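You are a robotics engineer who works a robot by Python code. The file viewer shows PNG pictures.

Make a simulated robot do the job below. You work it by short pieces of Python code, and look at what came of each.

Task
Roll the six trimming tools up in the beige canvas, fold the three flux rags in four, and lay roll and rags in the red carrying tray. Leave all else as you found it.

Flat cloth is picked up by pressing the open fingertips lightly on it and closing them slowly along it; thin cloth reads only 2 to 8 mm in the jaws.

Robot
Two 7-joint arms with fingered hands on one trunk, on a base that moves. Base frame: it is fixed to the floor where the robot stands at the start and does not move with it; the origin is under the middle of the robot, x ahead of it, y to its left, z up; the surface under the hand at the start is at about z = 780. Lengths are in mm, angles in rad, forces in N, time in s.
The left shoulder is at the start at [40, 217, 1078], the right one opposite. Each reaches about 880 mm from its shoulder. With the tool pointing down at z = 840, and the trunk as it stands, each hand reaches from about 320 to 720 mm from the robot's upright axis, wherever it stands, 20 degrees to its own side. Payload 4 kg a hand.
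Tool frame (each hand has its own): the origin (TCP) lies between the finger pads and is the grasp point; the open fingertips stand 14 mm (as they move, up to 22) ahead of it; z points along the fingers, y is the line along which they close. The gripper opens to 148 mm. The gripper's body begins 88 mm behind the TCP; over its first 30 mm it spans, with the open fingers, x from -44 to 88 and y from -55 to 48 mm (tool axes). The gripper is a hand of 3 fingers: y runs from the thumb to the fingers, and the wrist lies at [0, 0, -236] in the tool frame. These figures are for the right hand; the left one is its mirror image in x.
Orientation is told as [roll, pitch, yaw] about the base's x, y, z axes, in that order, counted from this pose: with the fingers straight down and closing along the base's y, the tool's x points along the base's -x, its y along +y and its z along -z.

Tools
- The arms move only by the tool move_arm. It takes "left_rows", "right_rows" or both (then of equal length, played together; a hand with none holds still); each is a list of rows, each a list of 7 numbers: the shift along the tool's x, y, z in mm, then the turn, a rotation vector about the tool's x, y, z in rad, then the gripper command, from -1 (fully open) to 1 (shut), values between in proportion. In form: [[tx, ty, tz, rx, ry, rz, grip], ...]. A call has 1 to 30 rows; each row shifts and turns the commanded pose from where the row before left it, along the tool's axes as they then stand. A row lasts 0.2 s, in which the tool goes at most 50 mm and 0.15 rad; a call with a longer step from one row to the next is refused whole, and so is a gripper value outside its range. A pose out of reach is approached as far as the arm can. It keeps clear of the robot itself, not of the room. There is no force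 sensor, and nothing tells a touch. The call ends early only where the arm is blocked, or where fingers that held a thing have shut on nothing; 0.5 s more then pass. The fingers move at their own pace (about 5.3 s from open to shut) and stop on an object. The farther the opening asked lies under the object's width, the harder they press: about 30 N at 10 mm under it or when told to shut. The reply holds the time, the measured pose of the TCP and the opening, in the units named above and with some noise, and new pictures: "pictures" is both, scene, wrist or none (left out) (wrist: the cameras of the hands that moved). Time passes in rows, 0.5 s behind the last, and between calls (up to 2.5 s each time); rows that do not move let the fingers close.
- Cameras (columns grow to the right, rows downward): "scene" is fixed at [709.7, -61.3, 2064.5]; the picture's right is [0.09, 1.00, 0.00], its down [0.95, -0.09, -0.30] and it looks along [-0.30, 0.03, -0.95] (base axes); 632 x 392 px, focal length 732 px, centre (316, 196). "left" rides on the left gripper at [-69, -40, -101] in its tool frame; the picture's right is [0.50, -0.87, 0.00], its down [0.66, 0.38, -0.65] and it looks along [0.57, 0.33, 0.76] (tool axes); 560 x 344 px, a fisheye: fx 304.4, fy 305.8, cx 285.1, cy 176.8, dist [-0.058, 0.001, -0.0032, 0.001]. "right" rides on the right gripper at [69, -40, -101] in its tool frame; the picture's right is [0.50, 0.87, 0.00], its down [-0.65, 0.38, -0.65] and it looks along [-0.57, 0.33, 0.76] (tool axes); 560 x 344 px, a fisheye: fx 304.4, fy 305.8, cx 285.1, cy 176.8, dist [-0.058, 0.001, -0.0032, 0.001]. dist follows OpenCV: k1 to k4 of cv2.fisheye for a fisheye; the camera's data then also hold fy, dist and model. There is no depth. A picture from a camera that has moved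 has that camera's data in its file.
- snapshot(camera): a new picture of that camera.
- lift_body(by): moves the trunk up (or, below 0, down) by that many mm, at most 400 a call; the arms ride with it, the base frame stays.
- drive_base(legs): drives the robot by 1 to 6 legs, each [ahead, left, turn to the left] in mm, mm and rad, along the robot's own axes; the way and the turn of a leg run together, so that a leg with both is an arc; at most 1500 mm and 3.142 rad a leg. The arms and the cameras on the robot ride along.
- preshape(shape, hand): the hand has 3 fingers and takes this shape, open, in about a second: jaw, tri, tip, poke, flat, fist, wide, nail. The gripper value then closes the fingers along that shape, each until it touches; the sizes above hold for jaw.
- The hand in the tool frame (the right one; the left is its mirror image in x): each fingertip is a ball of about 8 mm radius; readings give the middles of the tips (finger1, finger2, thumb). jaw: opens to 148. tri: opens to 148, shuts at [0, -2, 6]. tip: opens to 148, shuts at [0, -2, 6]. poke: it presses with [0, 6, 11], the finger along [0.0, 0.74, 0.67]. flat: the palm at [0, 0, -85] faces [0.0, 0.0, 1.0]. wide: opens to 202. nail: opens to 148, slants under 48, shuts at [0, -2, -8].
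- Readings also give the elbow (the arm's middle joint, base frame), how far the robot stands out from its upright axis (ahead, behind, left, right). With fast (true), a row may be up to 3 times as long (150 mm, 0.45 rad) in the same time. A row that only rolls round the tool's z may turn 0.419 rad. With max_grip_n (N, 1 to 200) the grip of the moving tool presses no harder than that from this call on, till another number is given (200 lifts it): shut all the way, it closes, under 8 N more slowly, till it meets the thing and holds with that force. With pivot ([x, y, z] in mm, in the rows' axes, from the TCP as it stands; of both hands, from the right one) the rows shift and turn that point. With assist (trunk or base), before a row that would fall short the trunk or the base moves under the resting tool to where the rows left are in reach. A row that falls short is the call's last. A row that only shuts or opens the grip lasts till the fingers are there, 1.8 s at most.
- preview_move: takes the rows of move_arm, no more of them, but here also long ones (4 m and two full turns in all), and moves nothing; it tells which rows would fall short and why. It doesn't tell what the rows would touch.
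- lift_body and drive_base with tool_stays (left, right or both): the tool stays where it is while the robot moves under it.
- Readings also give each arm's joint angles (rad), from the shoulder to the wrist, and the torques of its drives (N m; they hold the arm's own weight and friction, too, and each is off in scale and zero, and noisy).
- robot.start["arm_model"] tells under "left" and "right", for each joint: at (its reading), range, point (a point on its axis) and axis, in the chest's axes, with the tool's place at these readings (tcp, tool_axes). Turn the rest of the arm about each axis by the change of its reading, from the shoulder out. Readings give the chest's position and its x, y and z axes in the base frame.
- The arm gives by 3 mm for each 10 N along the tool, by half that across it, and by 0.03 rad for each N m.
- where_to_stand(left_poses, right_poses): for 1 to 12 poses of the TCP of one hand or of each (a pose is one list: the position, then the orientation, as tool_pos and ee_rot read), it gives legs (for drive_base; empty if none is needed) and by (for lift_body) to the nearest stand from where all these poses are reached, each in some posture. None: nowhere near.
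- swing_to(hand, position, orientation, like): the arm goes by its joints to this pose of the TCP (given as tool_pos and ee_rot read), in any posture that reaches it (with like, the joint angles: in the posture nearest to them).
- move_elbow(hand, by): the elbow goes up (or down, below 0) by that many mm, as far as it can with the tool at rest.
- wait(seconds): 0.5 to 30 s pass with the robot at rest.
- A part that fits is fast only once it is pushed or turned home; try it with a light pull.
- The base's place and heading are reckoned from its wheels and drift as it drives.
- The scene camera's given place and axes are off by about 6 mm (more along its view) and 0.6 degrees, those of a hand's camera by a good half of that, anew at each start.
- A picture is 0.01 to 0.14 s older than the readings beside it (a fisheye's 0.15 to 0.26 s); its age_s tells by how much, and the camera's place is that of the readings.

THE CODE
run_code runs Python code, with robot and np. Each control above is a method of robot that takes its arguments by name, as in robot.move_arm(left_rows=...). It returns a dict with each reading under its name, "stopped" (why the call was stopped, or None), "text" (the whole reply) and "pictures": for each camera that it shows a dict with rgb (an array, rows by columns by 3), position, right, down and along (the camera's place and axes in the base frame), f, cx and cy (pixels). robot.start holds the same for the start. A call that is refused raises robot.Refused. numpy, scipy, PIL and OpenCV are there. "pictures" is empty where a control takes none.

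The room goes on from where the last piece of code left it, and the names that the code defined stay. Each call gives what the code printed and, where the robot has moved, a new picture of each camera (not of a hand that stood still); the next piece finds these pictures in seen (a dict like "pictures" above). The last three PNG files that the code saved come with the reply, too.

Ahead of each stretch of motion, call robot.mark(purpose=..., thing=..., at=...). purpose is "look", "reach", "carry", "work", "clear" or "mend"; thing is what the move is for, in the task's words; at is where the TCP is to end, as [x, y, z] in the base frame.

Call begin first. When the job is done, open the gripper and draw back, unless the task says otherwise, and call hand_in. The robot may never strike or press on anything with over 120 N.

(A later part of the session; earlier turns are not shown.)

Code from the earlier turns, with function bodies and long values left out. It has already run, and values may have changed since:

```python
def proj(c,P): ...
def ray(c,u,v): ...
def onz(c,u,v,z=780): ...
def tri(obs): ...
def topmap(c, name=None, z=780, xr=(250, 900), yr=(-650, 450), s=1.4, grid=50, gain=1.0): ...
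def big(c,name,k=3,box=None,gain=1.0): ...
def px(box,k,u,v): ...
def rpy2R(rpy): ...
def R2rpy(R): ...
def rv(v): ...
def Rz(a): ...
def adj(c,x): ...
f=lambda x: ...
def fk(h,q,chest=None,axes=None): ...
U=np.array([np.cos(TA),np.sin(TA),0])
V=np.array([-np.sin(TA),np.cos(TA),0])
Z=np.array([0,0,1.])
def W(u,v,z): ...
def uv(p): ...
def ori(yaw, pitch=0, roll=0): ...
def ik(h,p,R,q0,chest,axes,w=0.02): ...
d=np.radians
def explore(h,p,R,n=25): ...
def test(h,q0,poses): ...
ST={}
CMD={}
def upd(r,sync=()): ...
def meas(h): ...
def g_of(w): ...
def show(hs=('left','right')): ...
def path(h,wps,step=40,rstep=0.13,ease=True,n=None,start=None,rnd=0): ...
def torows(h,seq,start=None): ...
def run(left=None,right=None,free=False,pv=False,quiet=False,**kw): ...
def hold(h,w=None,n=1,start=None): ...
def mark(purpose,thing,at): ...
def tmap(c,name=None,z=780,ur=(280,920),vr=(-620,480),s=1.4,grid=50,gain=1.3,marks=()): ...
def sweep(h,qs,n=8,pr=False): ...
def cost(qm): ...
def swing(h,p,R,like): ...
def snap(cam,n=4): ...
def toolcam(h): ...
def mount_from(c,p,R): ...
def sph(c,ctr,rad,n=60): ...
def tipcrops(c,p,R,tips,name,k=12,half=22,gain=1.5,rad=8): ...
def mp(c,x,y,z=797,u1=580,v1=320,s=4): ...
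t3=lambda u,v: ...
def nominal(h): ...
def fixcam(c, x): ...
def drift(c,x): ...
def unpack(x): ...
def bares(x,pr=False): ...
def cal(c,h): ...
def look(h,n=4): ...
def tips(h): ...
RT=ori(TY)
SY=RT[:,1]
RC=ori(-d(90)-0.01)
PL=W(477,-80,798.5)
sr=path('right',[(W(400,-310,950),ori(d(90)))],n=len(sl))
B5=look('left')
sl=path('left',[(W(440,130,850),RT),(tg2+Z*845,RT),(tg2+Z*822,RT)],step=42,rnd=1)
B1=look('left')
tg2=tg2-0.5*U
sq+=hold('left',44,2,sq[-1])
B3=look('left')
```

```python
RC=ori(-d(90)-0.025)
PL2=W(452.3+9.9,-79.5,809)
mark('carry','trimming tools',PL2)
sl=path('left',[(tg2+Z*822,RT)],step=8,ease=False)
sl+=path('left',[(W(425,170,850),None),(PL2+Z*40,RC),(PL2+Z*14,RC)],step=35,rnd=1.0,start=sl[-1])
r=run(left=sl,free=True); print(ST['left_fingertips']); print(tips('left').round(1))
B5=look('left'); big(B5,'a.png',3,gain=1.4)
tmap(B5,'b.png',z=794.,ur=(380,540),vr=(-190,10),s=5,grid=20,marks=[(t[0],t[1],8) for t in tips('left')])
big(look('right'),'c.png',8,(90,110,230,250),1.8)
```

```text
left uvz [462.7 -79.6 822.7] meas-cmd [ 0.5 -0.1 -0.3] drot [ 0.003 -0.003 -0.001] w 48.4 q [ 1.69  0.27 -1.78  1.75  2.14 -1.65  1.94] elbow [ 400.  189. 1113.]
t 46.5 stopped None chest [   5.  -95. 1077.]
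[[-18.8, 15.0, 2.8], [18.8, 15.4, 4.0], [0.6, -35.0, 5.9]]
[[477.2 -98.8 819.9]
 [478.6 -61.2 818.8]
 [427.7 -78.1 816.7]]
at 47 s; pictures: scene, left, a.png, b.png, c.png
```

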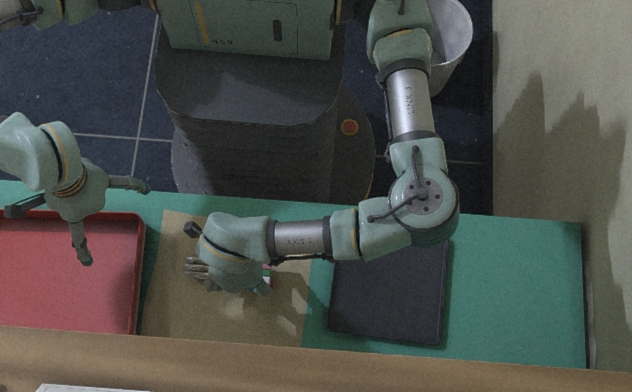

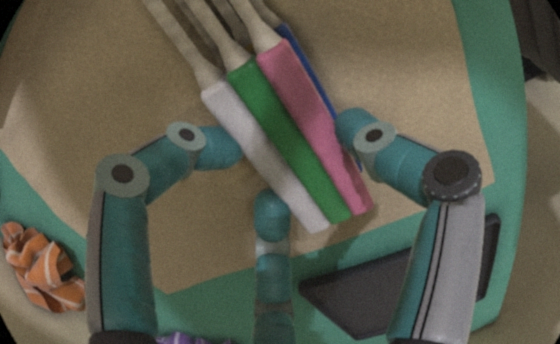

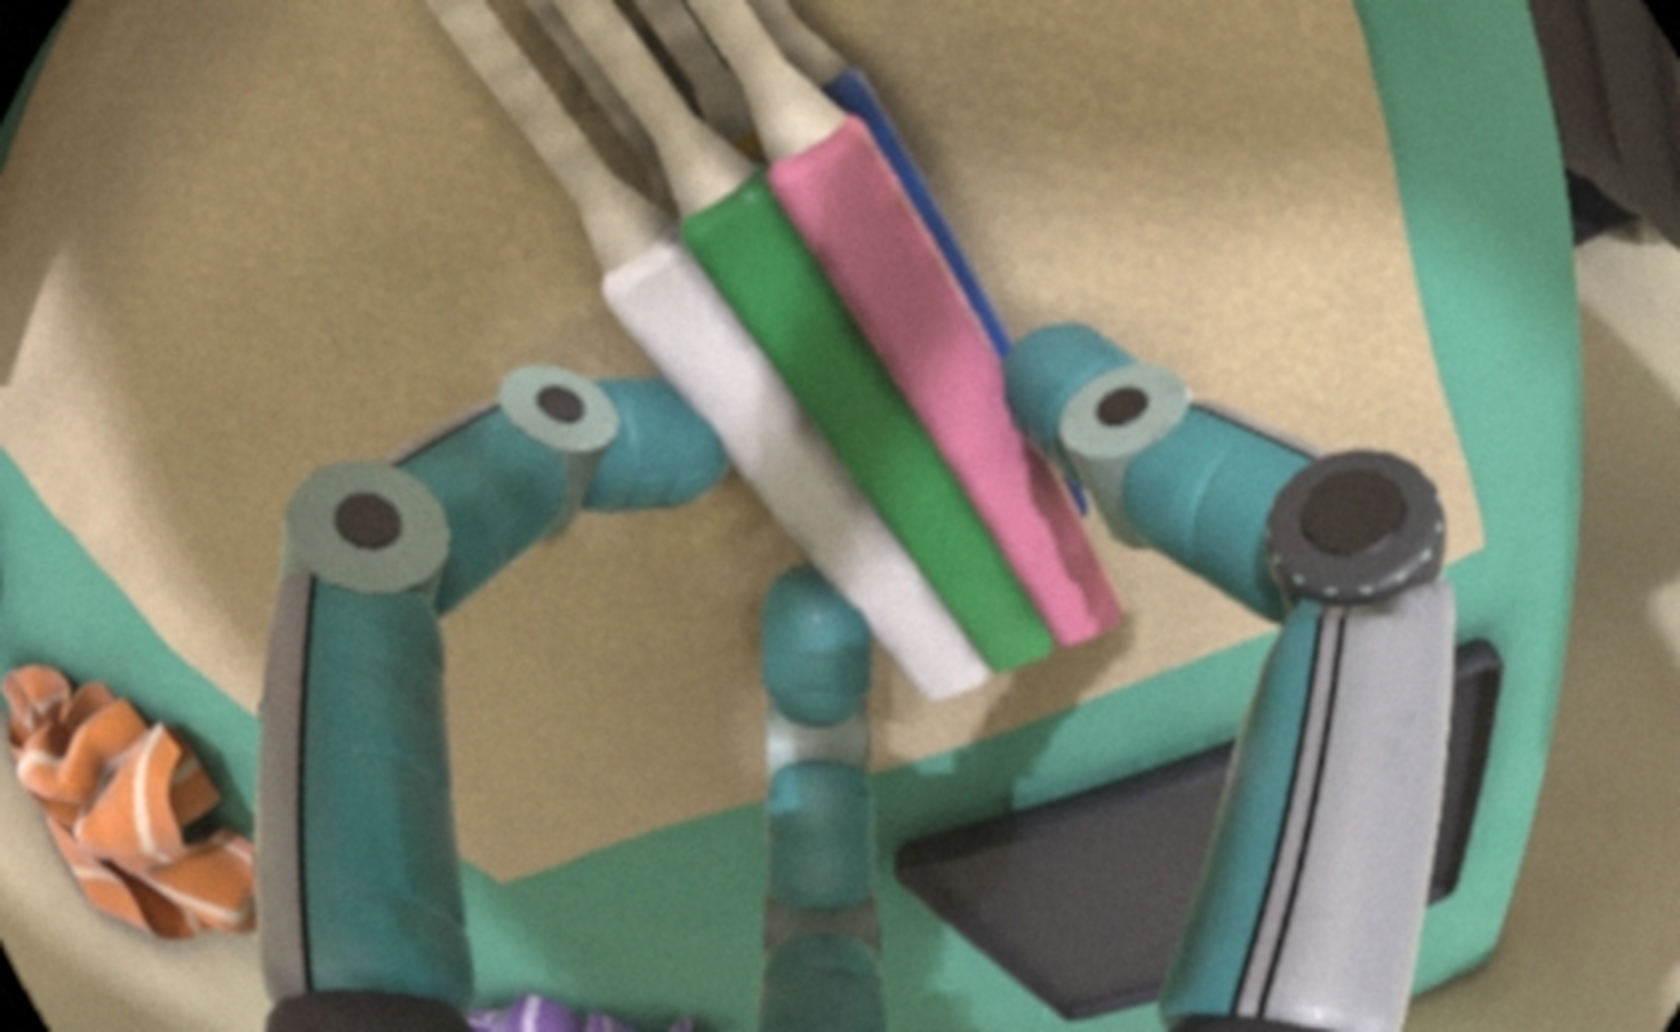

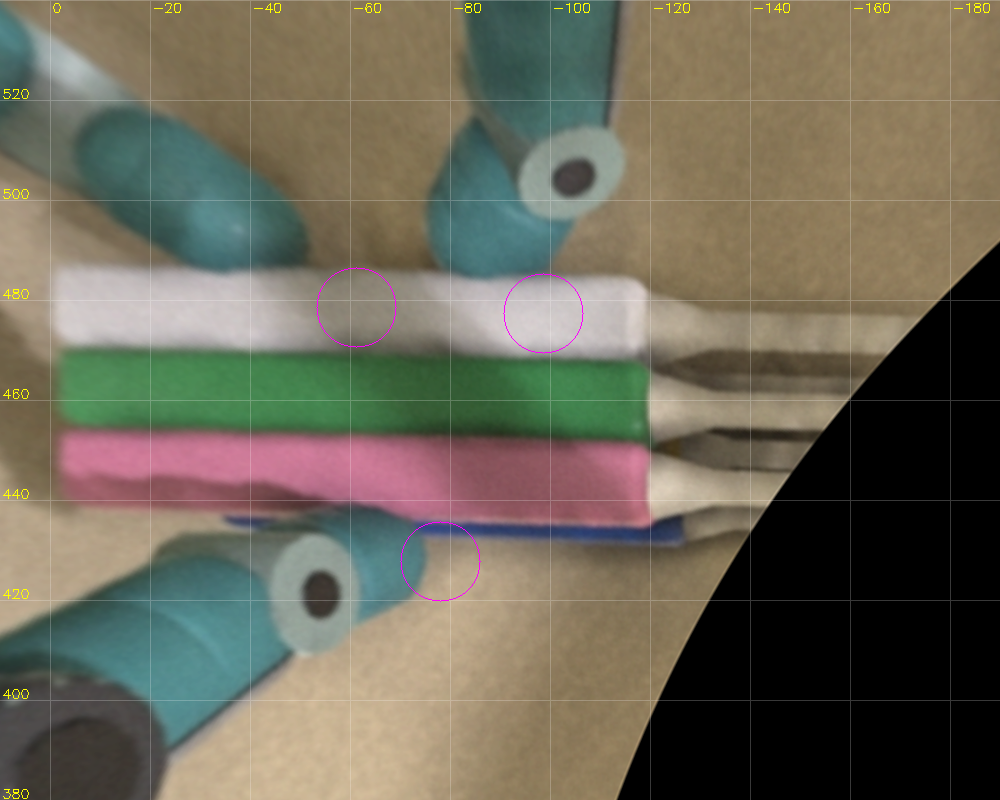

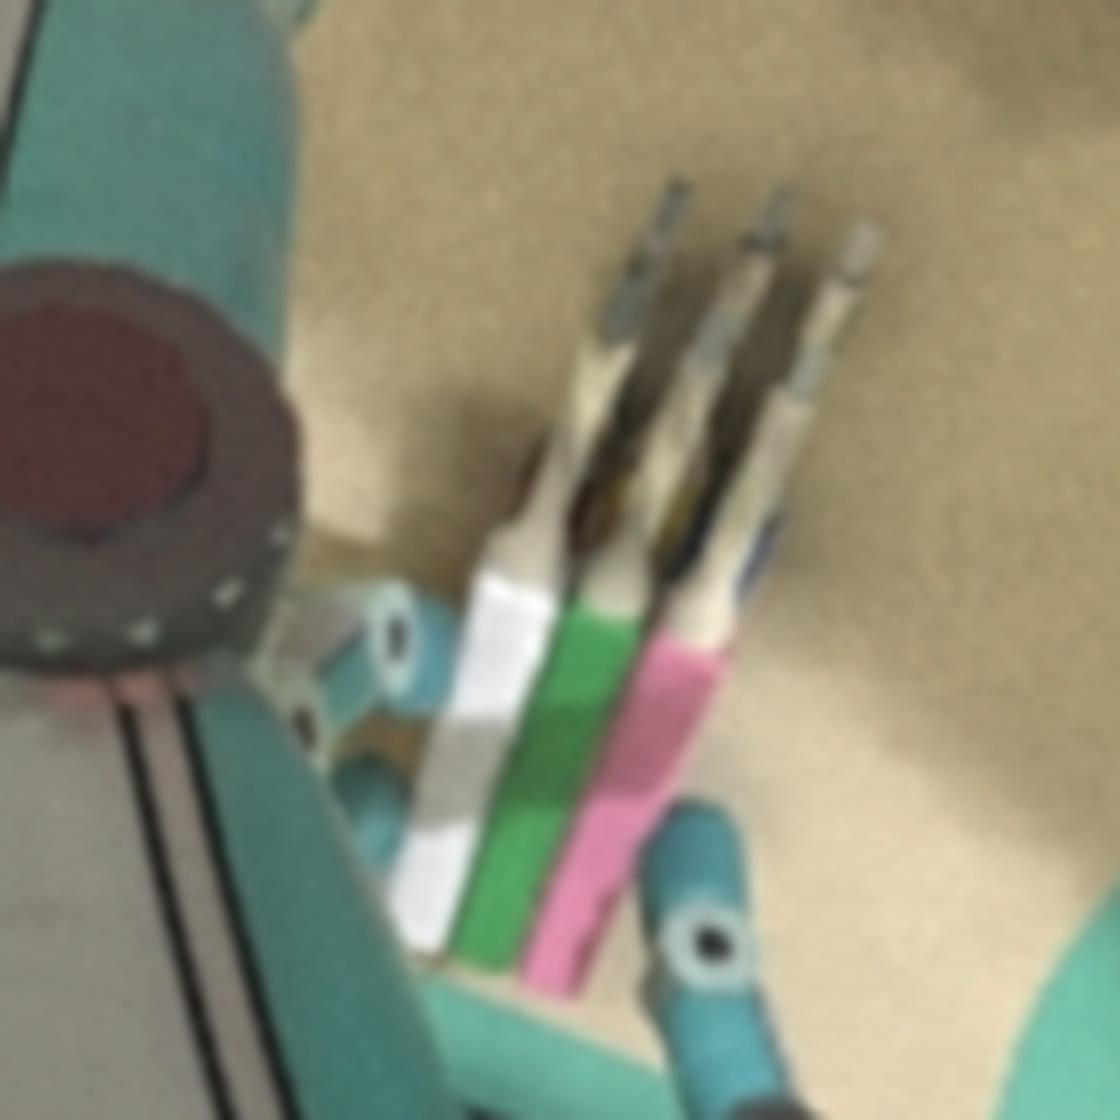

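```python
p=CMD['left'][0]-0.7*U; p[2]=809.3
sl=path('left',[(p,RC)],n=3); sl+=path('left',[(p-Z*0.3,RC)],n=1,start=sl[-1])
r=run(left=sl)
mark('clear','trimming tools',p+Z*40)
sl=path('left',[(p+Z*1,RC,66)],n=5,ease=False)
sl+=path('left',[(p+Z*40,RC,66)],start=sl[-1],step=15)
r=run(left=sl,free=True);print(ST['left_fingertips'])
B5=look('left'); big(B5,'a.png',3,gain=1.4)
big(look('right'),'c.png',8,(90,110,230,250),1.8)
```

```text
left uvz [461.8 -79.2 808.9] meas-cmd [ 0.1  0.3 -0.1] drot [ 0.003 -0.003 -0.001] w 48.4 q [ 1.66  0.26 -1.79  1.75  2.1  -1.63  1.94] elbow [ 401.  189. 1103.]
t 47.6 stopped None chest [   5.  -95. 1077.]
left uvz [462.  -79.6 849.2] meas-cmd [ 0.2 -0.1 -0.1] drot [ 0.003 -0.003 -0.001] w 67.1 q [ 1.73  0.27 -1.75  1.75  2.21 -1.69  1.95] elbow [ 397.  191. 1129.]
t 50.5 stopped None chest [   5.  -95. 1076.]
[[-36.8, 21.3, 6.0], [36.0, 20.9, 5.9], [-0.1, -41.4, 5.7]]
at 50 s; pictures: scene, left, a.png, c.png
```

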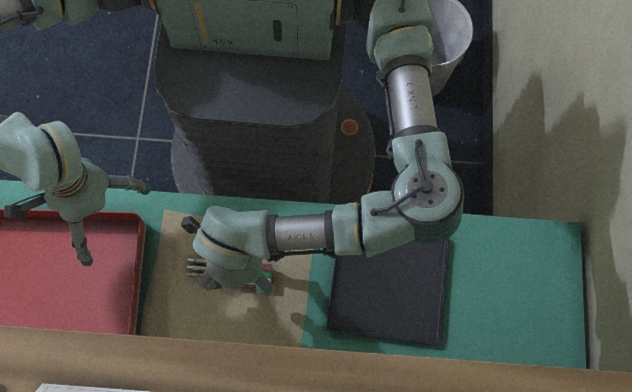

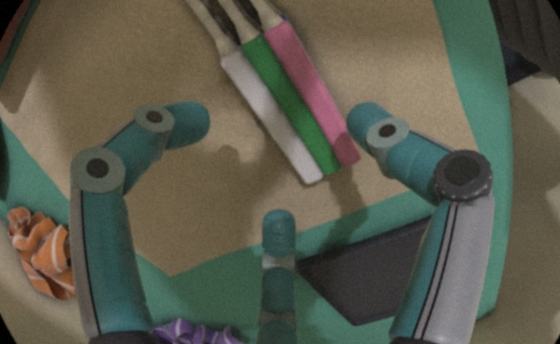

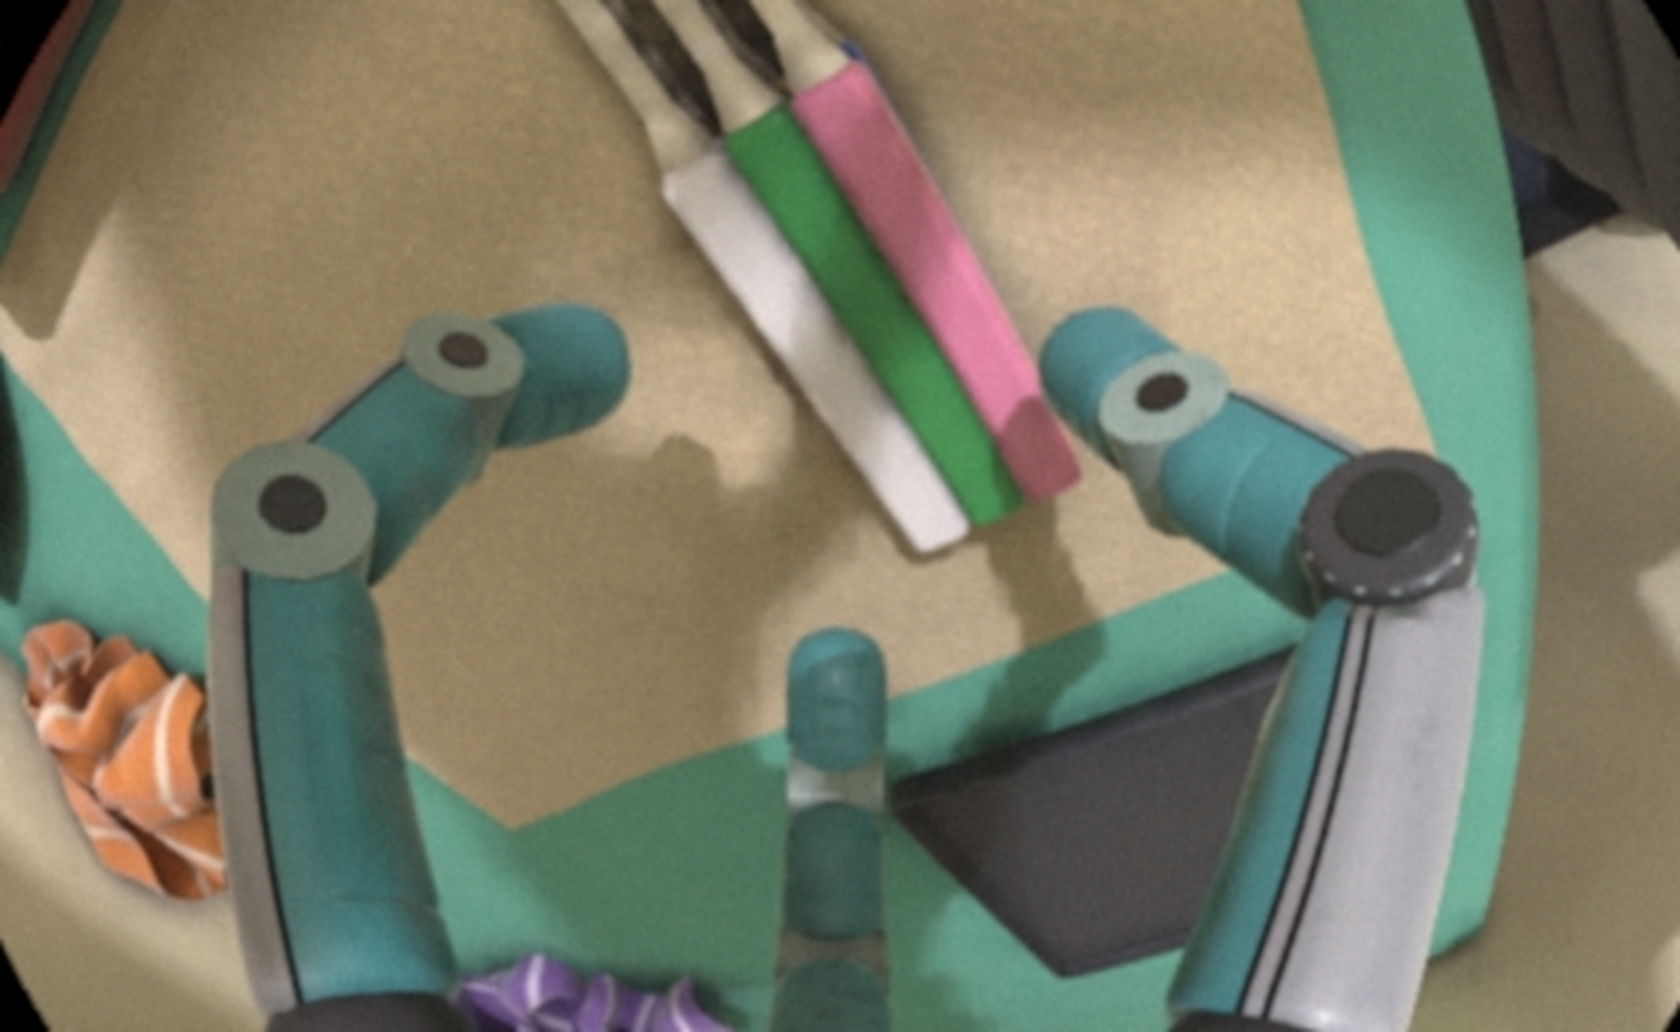

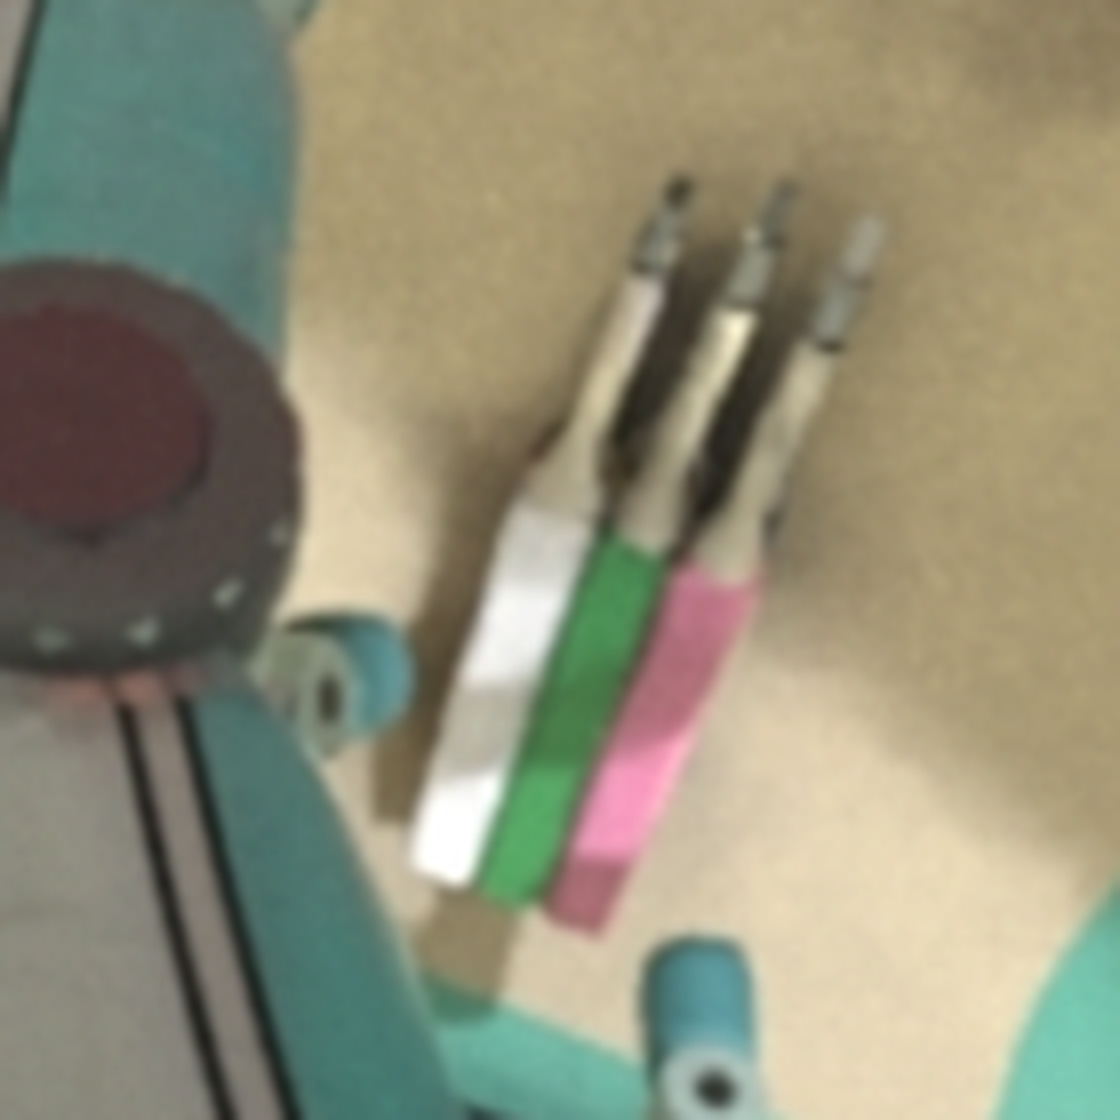

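```python
RL=ori(-d(90)); RR=ori(d(30))
EL=W(354,-8,795); ER=W(350.5,-185,795)
mark('reach','beige canvas',EL)
sl=path('left',[(W(400,-35,850),RL,44),(EL+Z*30,RL,44),(EL+Z*6,RL,44)],n=18,rnd=0.7)
sr=path('right',[(W(365,-215,880),ori(d(45)),44),(ER+Z*35,RR,44),(ER+Z*6,RR,44)],n=18,rnd=1)
run(left=sl,right=sr,pv=True)
r=run(left=sl,right=sr,free=True); print(tips('left').round(1),tips('right').round(1),ST['left_joint torques'],ST['right_joint torques'])
big(look('left'),'a.png',2,gain=1.4); big(look('right'),'b.png',2,gain=1.6)
```

```text
18 rows; every row is in reach
left fingertips at the last pose, as now bent (base frame): [[363.0, -104.0, 795.0], [374.0, -33.0, 795.0], [307.0, -59.0, 795.0]]
right fingertips at the last pose, as now bent (base frame): [[234.0, -226.0, 796.0], [367.0, -176.0, 796.0], [344.0, -316.0, 796.0]]
left uvz [354.   -8.9 801.2] meas-cmd [-0.  -0.9  0.2] drot [ 0.003 -0.002 -0.   ] w 43.7 q [ 1.69  0.47 -1.85  2.26  1.97 -1.59  2.27] elbow [ 379.  260. 1108.]
right uvz [ 349.9 -185.7  801.6] meas-cmd [-0.6 -0.7  0.6] drot [-0.001 -0.004  0.001] w 43.0 q [ 1.57  0.5  -1.72  2.28 -2.22  1.76  2.29] elbow [ 373. -461. 1074.]
t 55.4 stopped None chest [   5.  -94. 1077.]
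[[369.2 -35.1 794.5]
 [369.1  16.3 794.9]
 [323.6  -8.4 794.7]] [[ 320.3 -185.5  795.3]
 [ 364.6 -159.3  795.4]
 [ 365.2 -211.   795.6]] [14.19, -0.58, 6.42, 0.05, 0.1, 0.21, 0.06] [16.1, -1.01, 7.16, 0.44, -0.17, 0.11, -0.05]
at 55 s; pictures: scene, right, left, a.png, b.png
```

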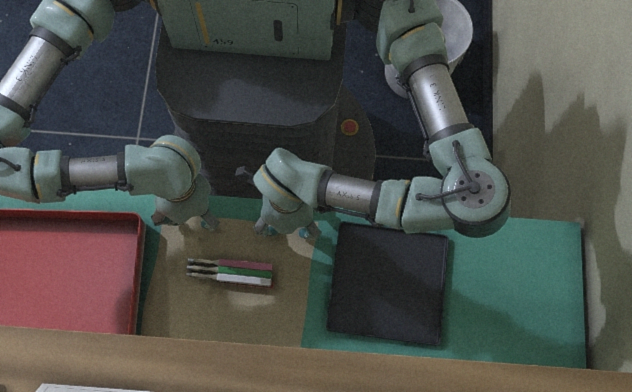

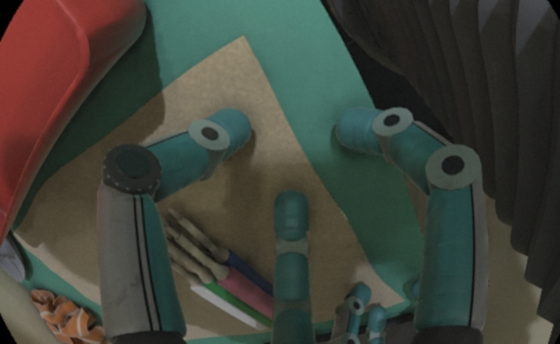

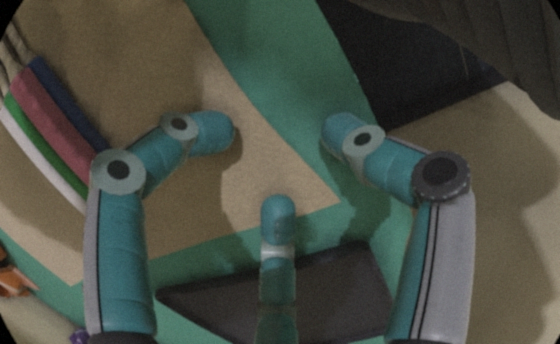

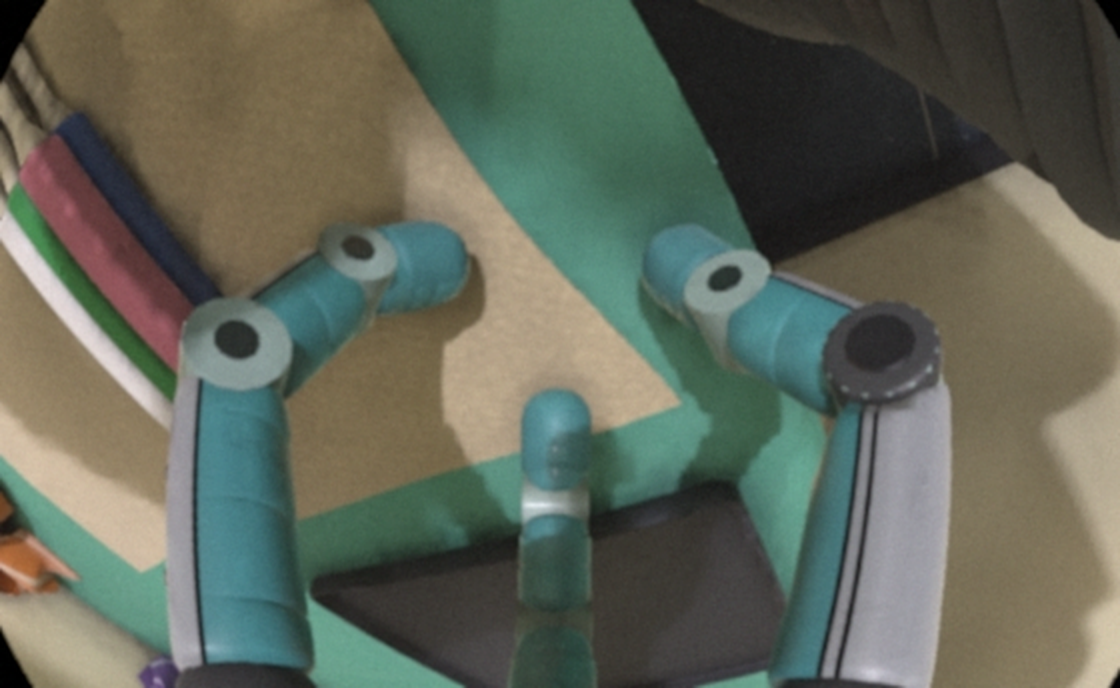

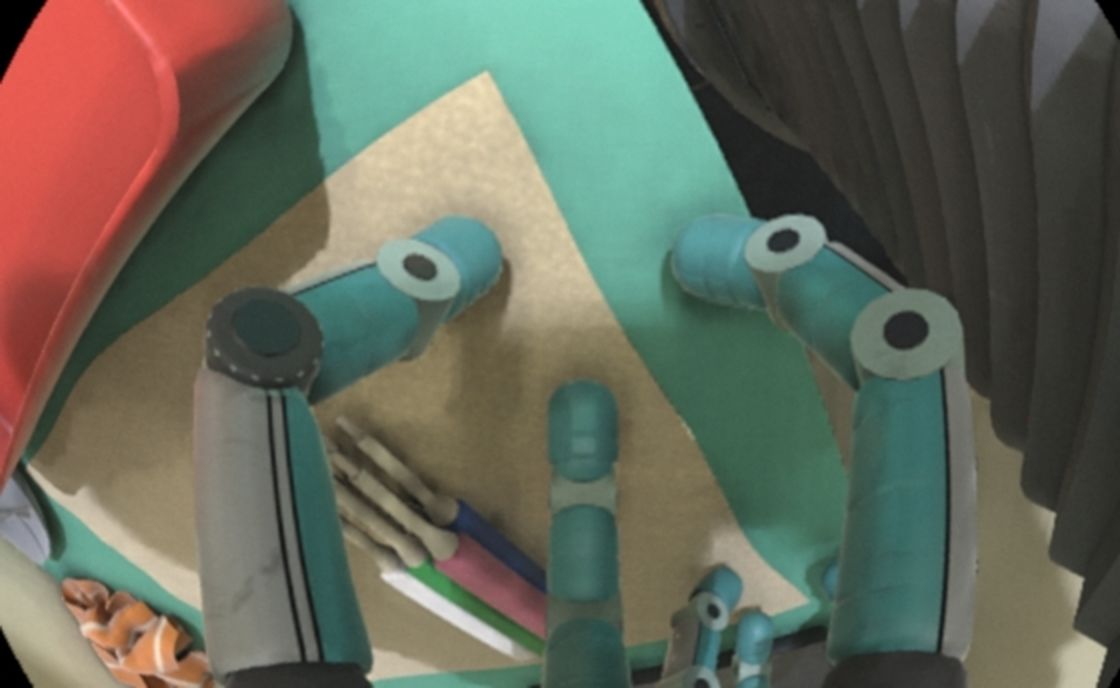

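```python
EL[2]=794; ER[2]=794
sl=path('left',[(EL,RL)],n=2); sr=path('right',[(ER,RR)],n=2)
r=run(left=sl,right=sr); print(tips('left').round(1),tips('right').round(1),ST['left_joint torques'],ST['right_joint torques'])
```

```text
left uvz [354.5  -8.7 795.5] meas-cmd [ 0.5 -0.7  1.5] drot [-0.002  0.    -0.002] w 44.3 q [ 1.67  0.47 -1.86  2.26  1.95 -1.58  2.26] elbow [ 379.  261. 1103.]
right uvz [ 349.9 -184.8  795.6] meas-cmd [-0.6  0.2  1.6] drot [-0.    -0.005  0.001] w 43.2 q [ 1.56  0.5  -1.73  2.28 -2.23  1.75  2.29] elbow [ 373. -461. 1070.]
t 56.4 stopped None chest [   4.  -94. 1077.]
[[369.6 -35.  788.9]
 [369.6  16.4 789. ]
 [324.1  -8.2 789.1]] [[ 320.2 -184.6  789.2]
 [ 364.6 -158.4  789.5]
 [ 365.1 -210.1  789.6]] [13.06, -0.26, 4.96, 0.4, 0.26, 0.25, -0.01] [14.55, -0.68, 6.07, 0.24, -0.05, 0.21, 0.02]
at 56 s; pictures: scene, right, left
```

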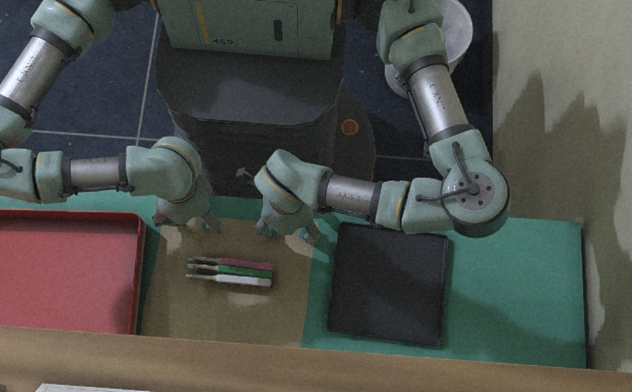

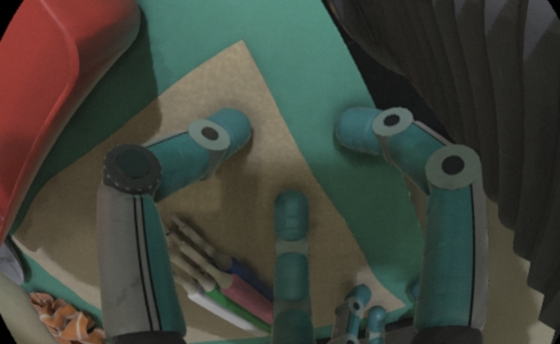

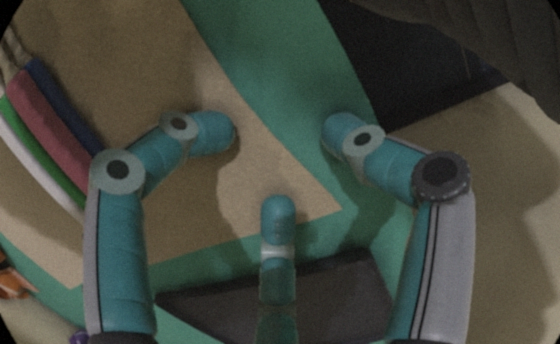

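```python
mark('work','beige canvas',EL+U*9-V*10)
sl=path('left',[(EL+U*9-V*10,RL,0)],n=8,ease=False); sr=path('right',[(ER+U*9+V*10,RR,0)],n=8,ease=False)
sl+=hold('left',0,2,sl[-1]); sr+=hold('right',0,2,sr[-1])
r=run(left=sl,right=sr,max_grip_n=20); print(ST['left_fingertips'],ST['right_fingertips'])
big(look('left'),'a.png',3,gain=1.4); big(look('right'),'b.png',3,gain=1.6)
```

```text
left uvz [362.2 -18.5 794. ] meas-cmd [-0.8 -0.5  0. ] drot [-0.003  0.002 -0.002] w 5.0 q [ 1.66  0.44 -1.85  2.22  1.96 -1.58  2.24] elbow [ 383.  252. 1102.]
right uvz [ 359.1 -175.9  794.3] meas-cmd [-0.4 -0.9  0.3] drot [ 0.001  0.004 -0.001] w 11.3 q [ 1.56  0.47 -1.73  2.23 -2.22  1.74  2.26] elbow [ 377. -452. 1069.]
t 59.1 stopped None chest [   5.  -94. 1077.]
[[-9.4, 5.8, 2.2], [8.8, 6.3, 4.1], [-0.2, 1.8, 3.3]] [[1.1, -3.1, 3.1], [-6.9, 2.4, 3.6], [0.5, -14.0, 3.3]]
at 59 s; pictures: scene, right, left, a.png, b.png
```

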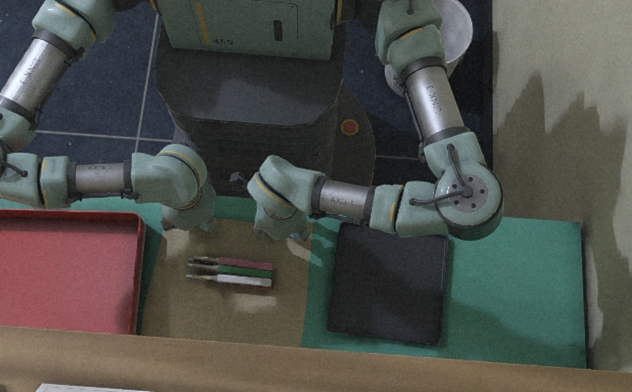

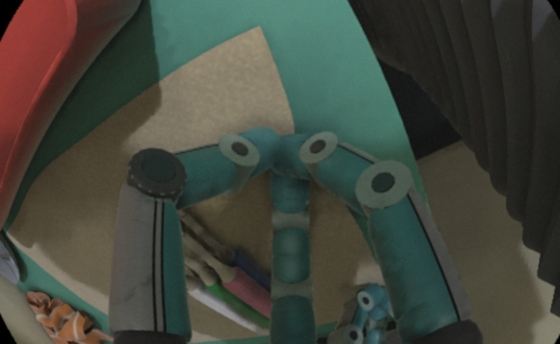

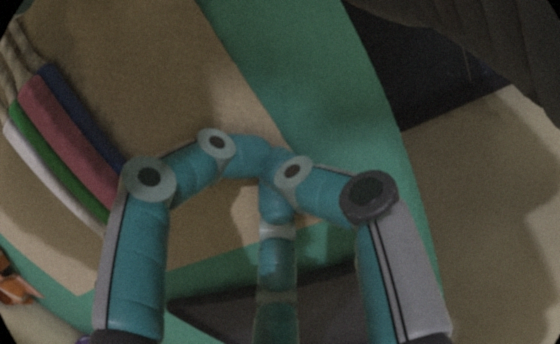

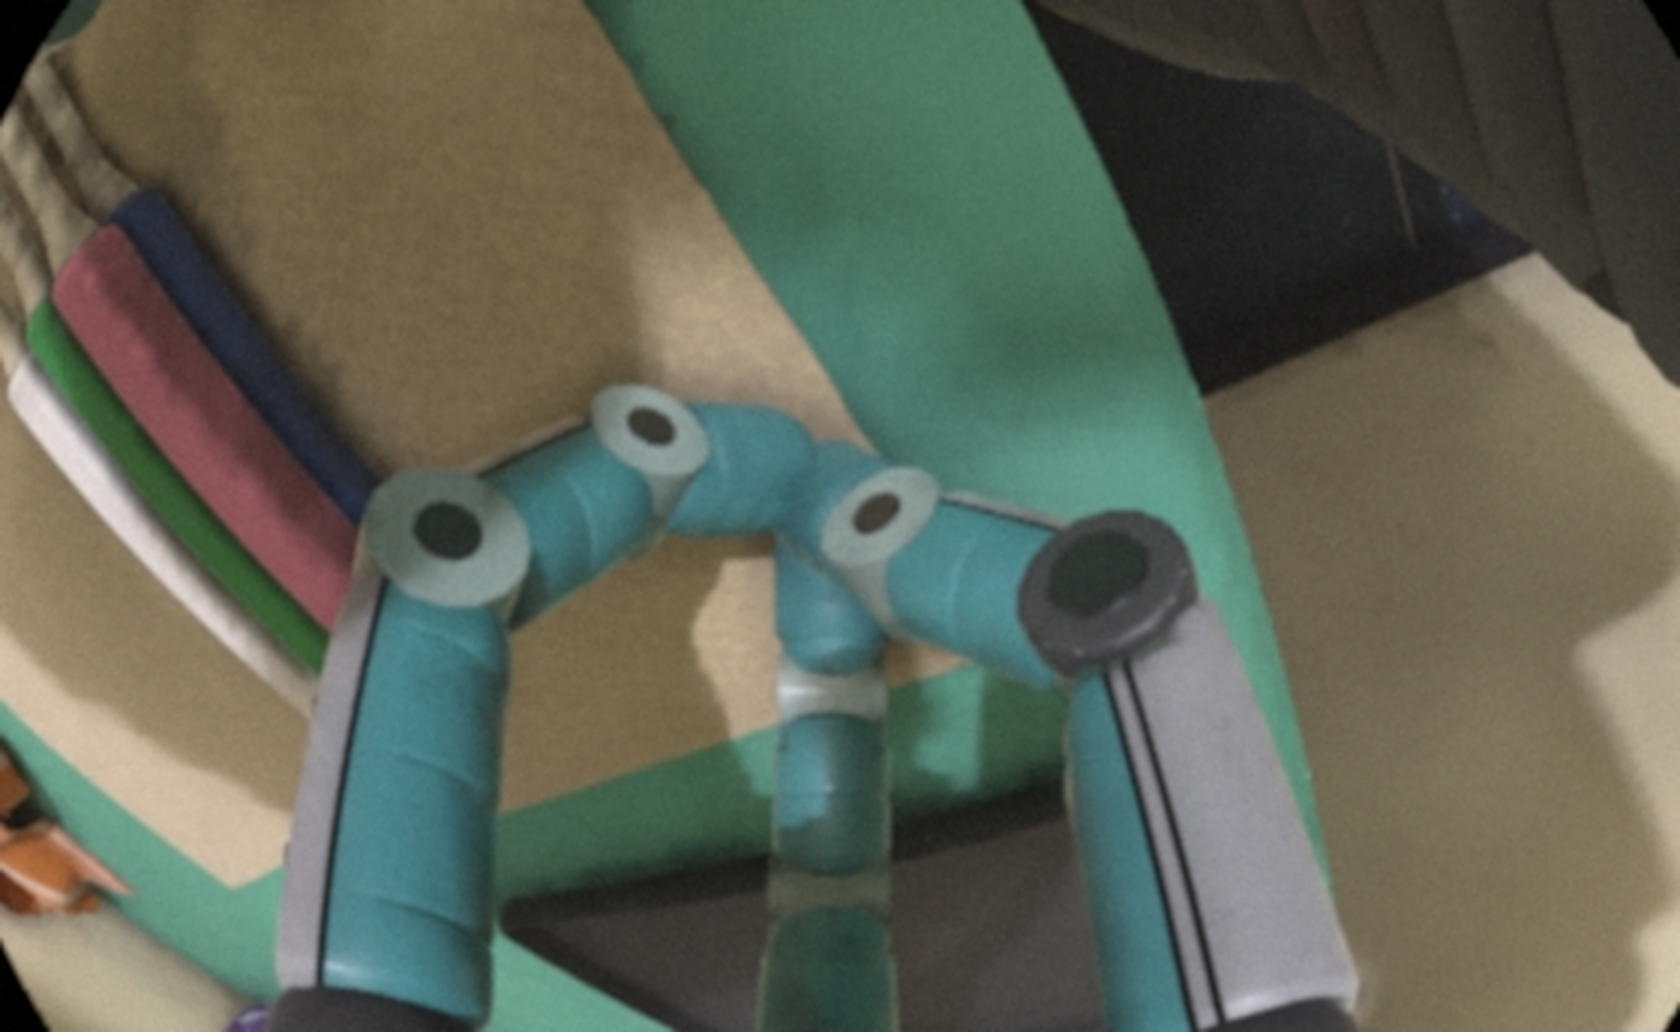

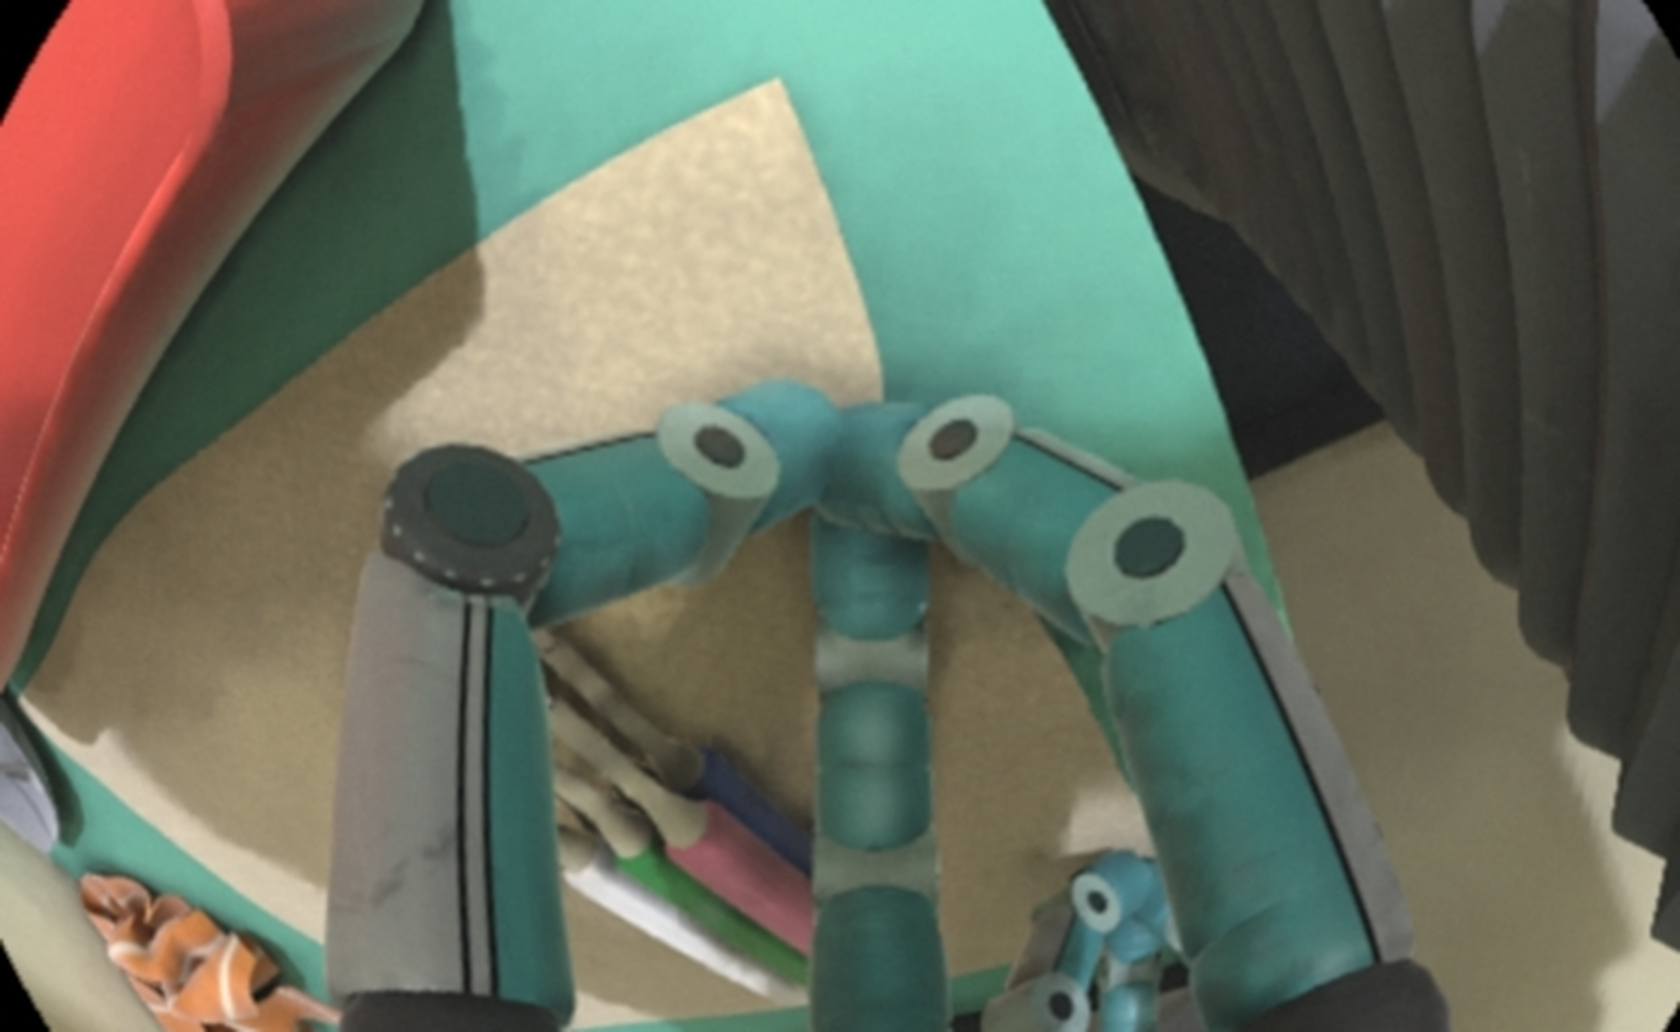

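```python
dl=W(8,0,25)
sl=path('left',[(CMD['left'][0]+dl,RL)],n=4); sr=path('right',[(CMD['right'][0]+dl,RR)],n=4)
r=run(left=sl,right=sr); print(ST['left_fingertips'],ST['right_fingertips'])
big(look('left'),'a.png',3,gain=1.4); big(look('right'),'b.png',3,gain=1.6)
```

```text
STOPPED stopped in row 3 (left hand): the held thing left the tool; the commanded pose is now the measured one clock: 60.3
left_tool_pos: [359.7, -77.7, 809.0]
left_ee_rot: [-0.002, -0.003, -1.733]
left_grip_width: 0.0
left_shape: jaw
left_fingertips: [[-9.2, 2.8, 9.2], [9.9, 3.6, 8.9], [0.4, -3.6, 8.3]]
left_joint angles: [1.703, 0.445, -1.841, 2.203, 2.007, -1.581, 2.217]
left_joint torques: [15.69, 0.51, 7.04, -0.24, 0.21, 0.13, -0.13]
left_elbow: [417.0, 188.0, 1115.0]
right_tool_pos: [330.2, -230.9, 810.0]
right_ee_rot: [0.002, 0.003, 0.363]
right_grip_width: 0.0
right_shape: jaw
right_fingertips: [[5.3, 4.0, 8.7], [-6.9, 3.5, 9.1], [0.2, -7.0, 8.8]]
right_joint angles: [1.588, 0.473, -1.702, 2.21
left uvz [367.5 -18.7 809. ] meas-cmd [ -3.5  -0.7 -10. ] drot [-0.003  0.002 -0.   ] w 0.0 q [ 1.7   0.44 -1.84  2.2   2.01 -1.58  2.22] elbow [ 381.  253. 1115.]
right uvz [ 363.1 -174.6  810. ] meas-cmd [-4.4  0.4 -9. ] drot [0.001 0.004 0.001] w 0.0 q [ 1.59  0.47 -1.7   2.22 -2.18  1.76  2.24] elbow [ 377. -451. 1080.]
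t 60.3 stopped stopped in row 3 (left hand): the held thing left the tool; the commanded pose is now the measured one chest [   4.  -94. 1077.]
[[-9.2, 2.8, 9.2], [9.9, 3.6, 8.9], [0.4, -3.6, 8.3]] [[5.3, 4.0, 8.7], [-6.9, 3.5, 9.1], [0.2, -7.0, 8.8]]
at 61 s; pictures: scene, right, left, a.png, b.png
```

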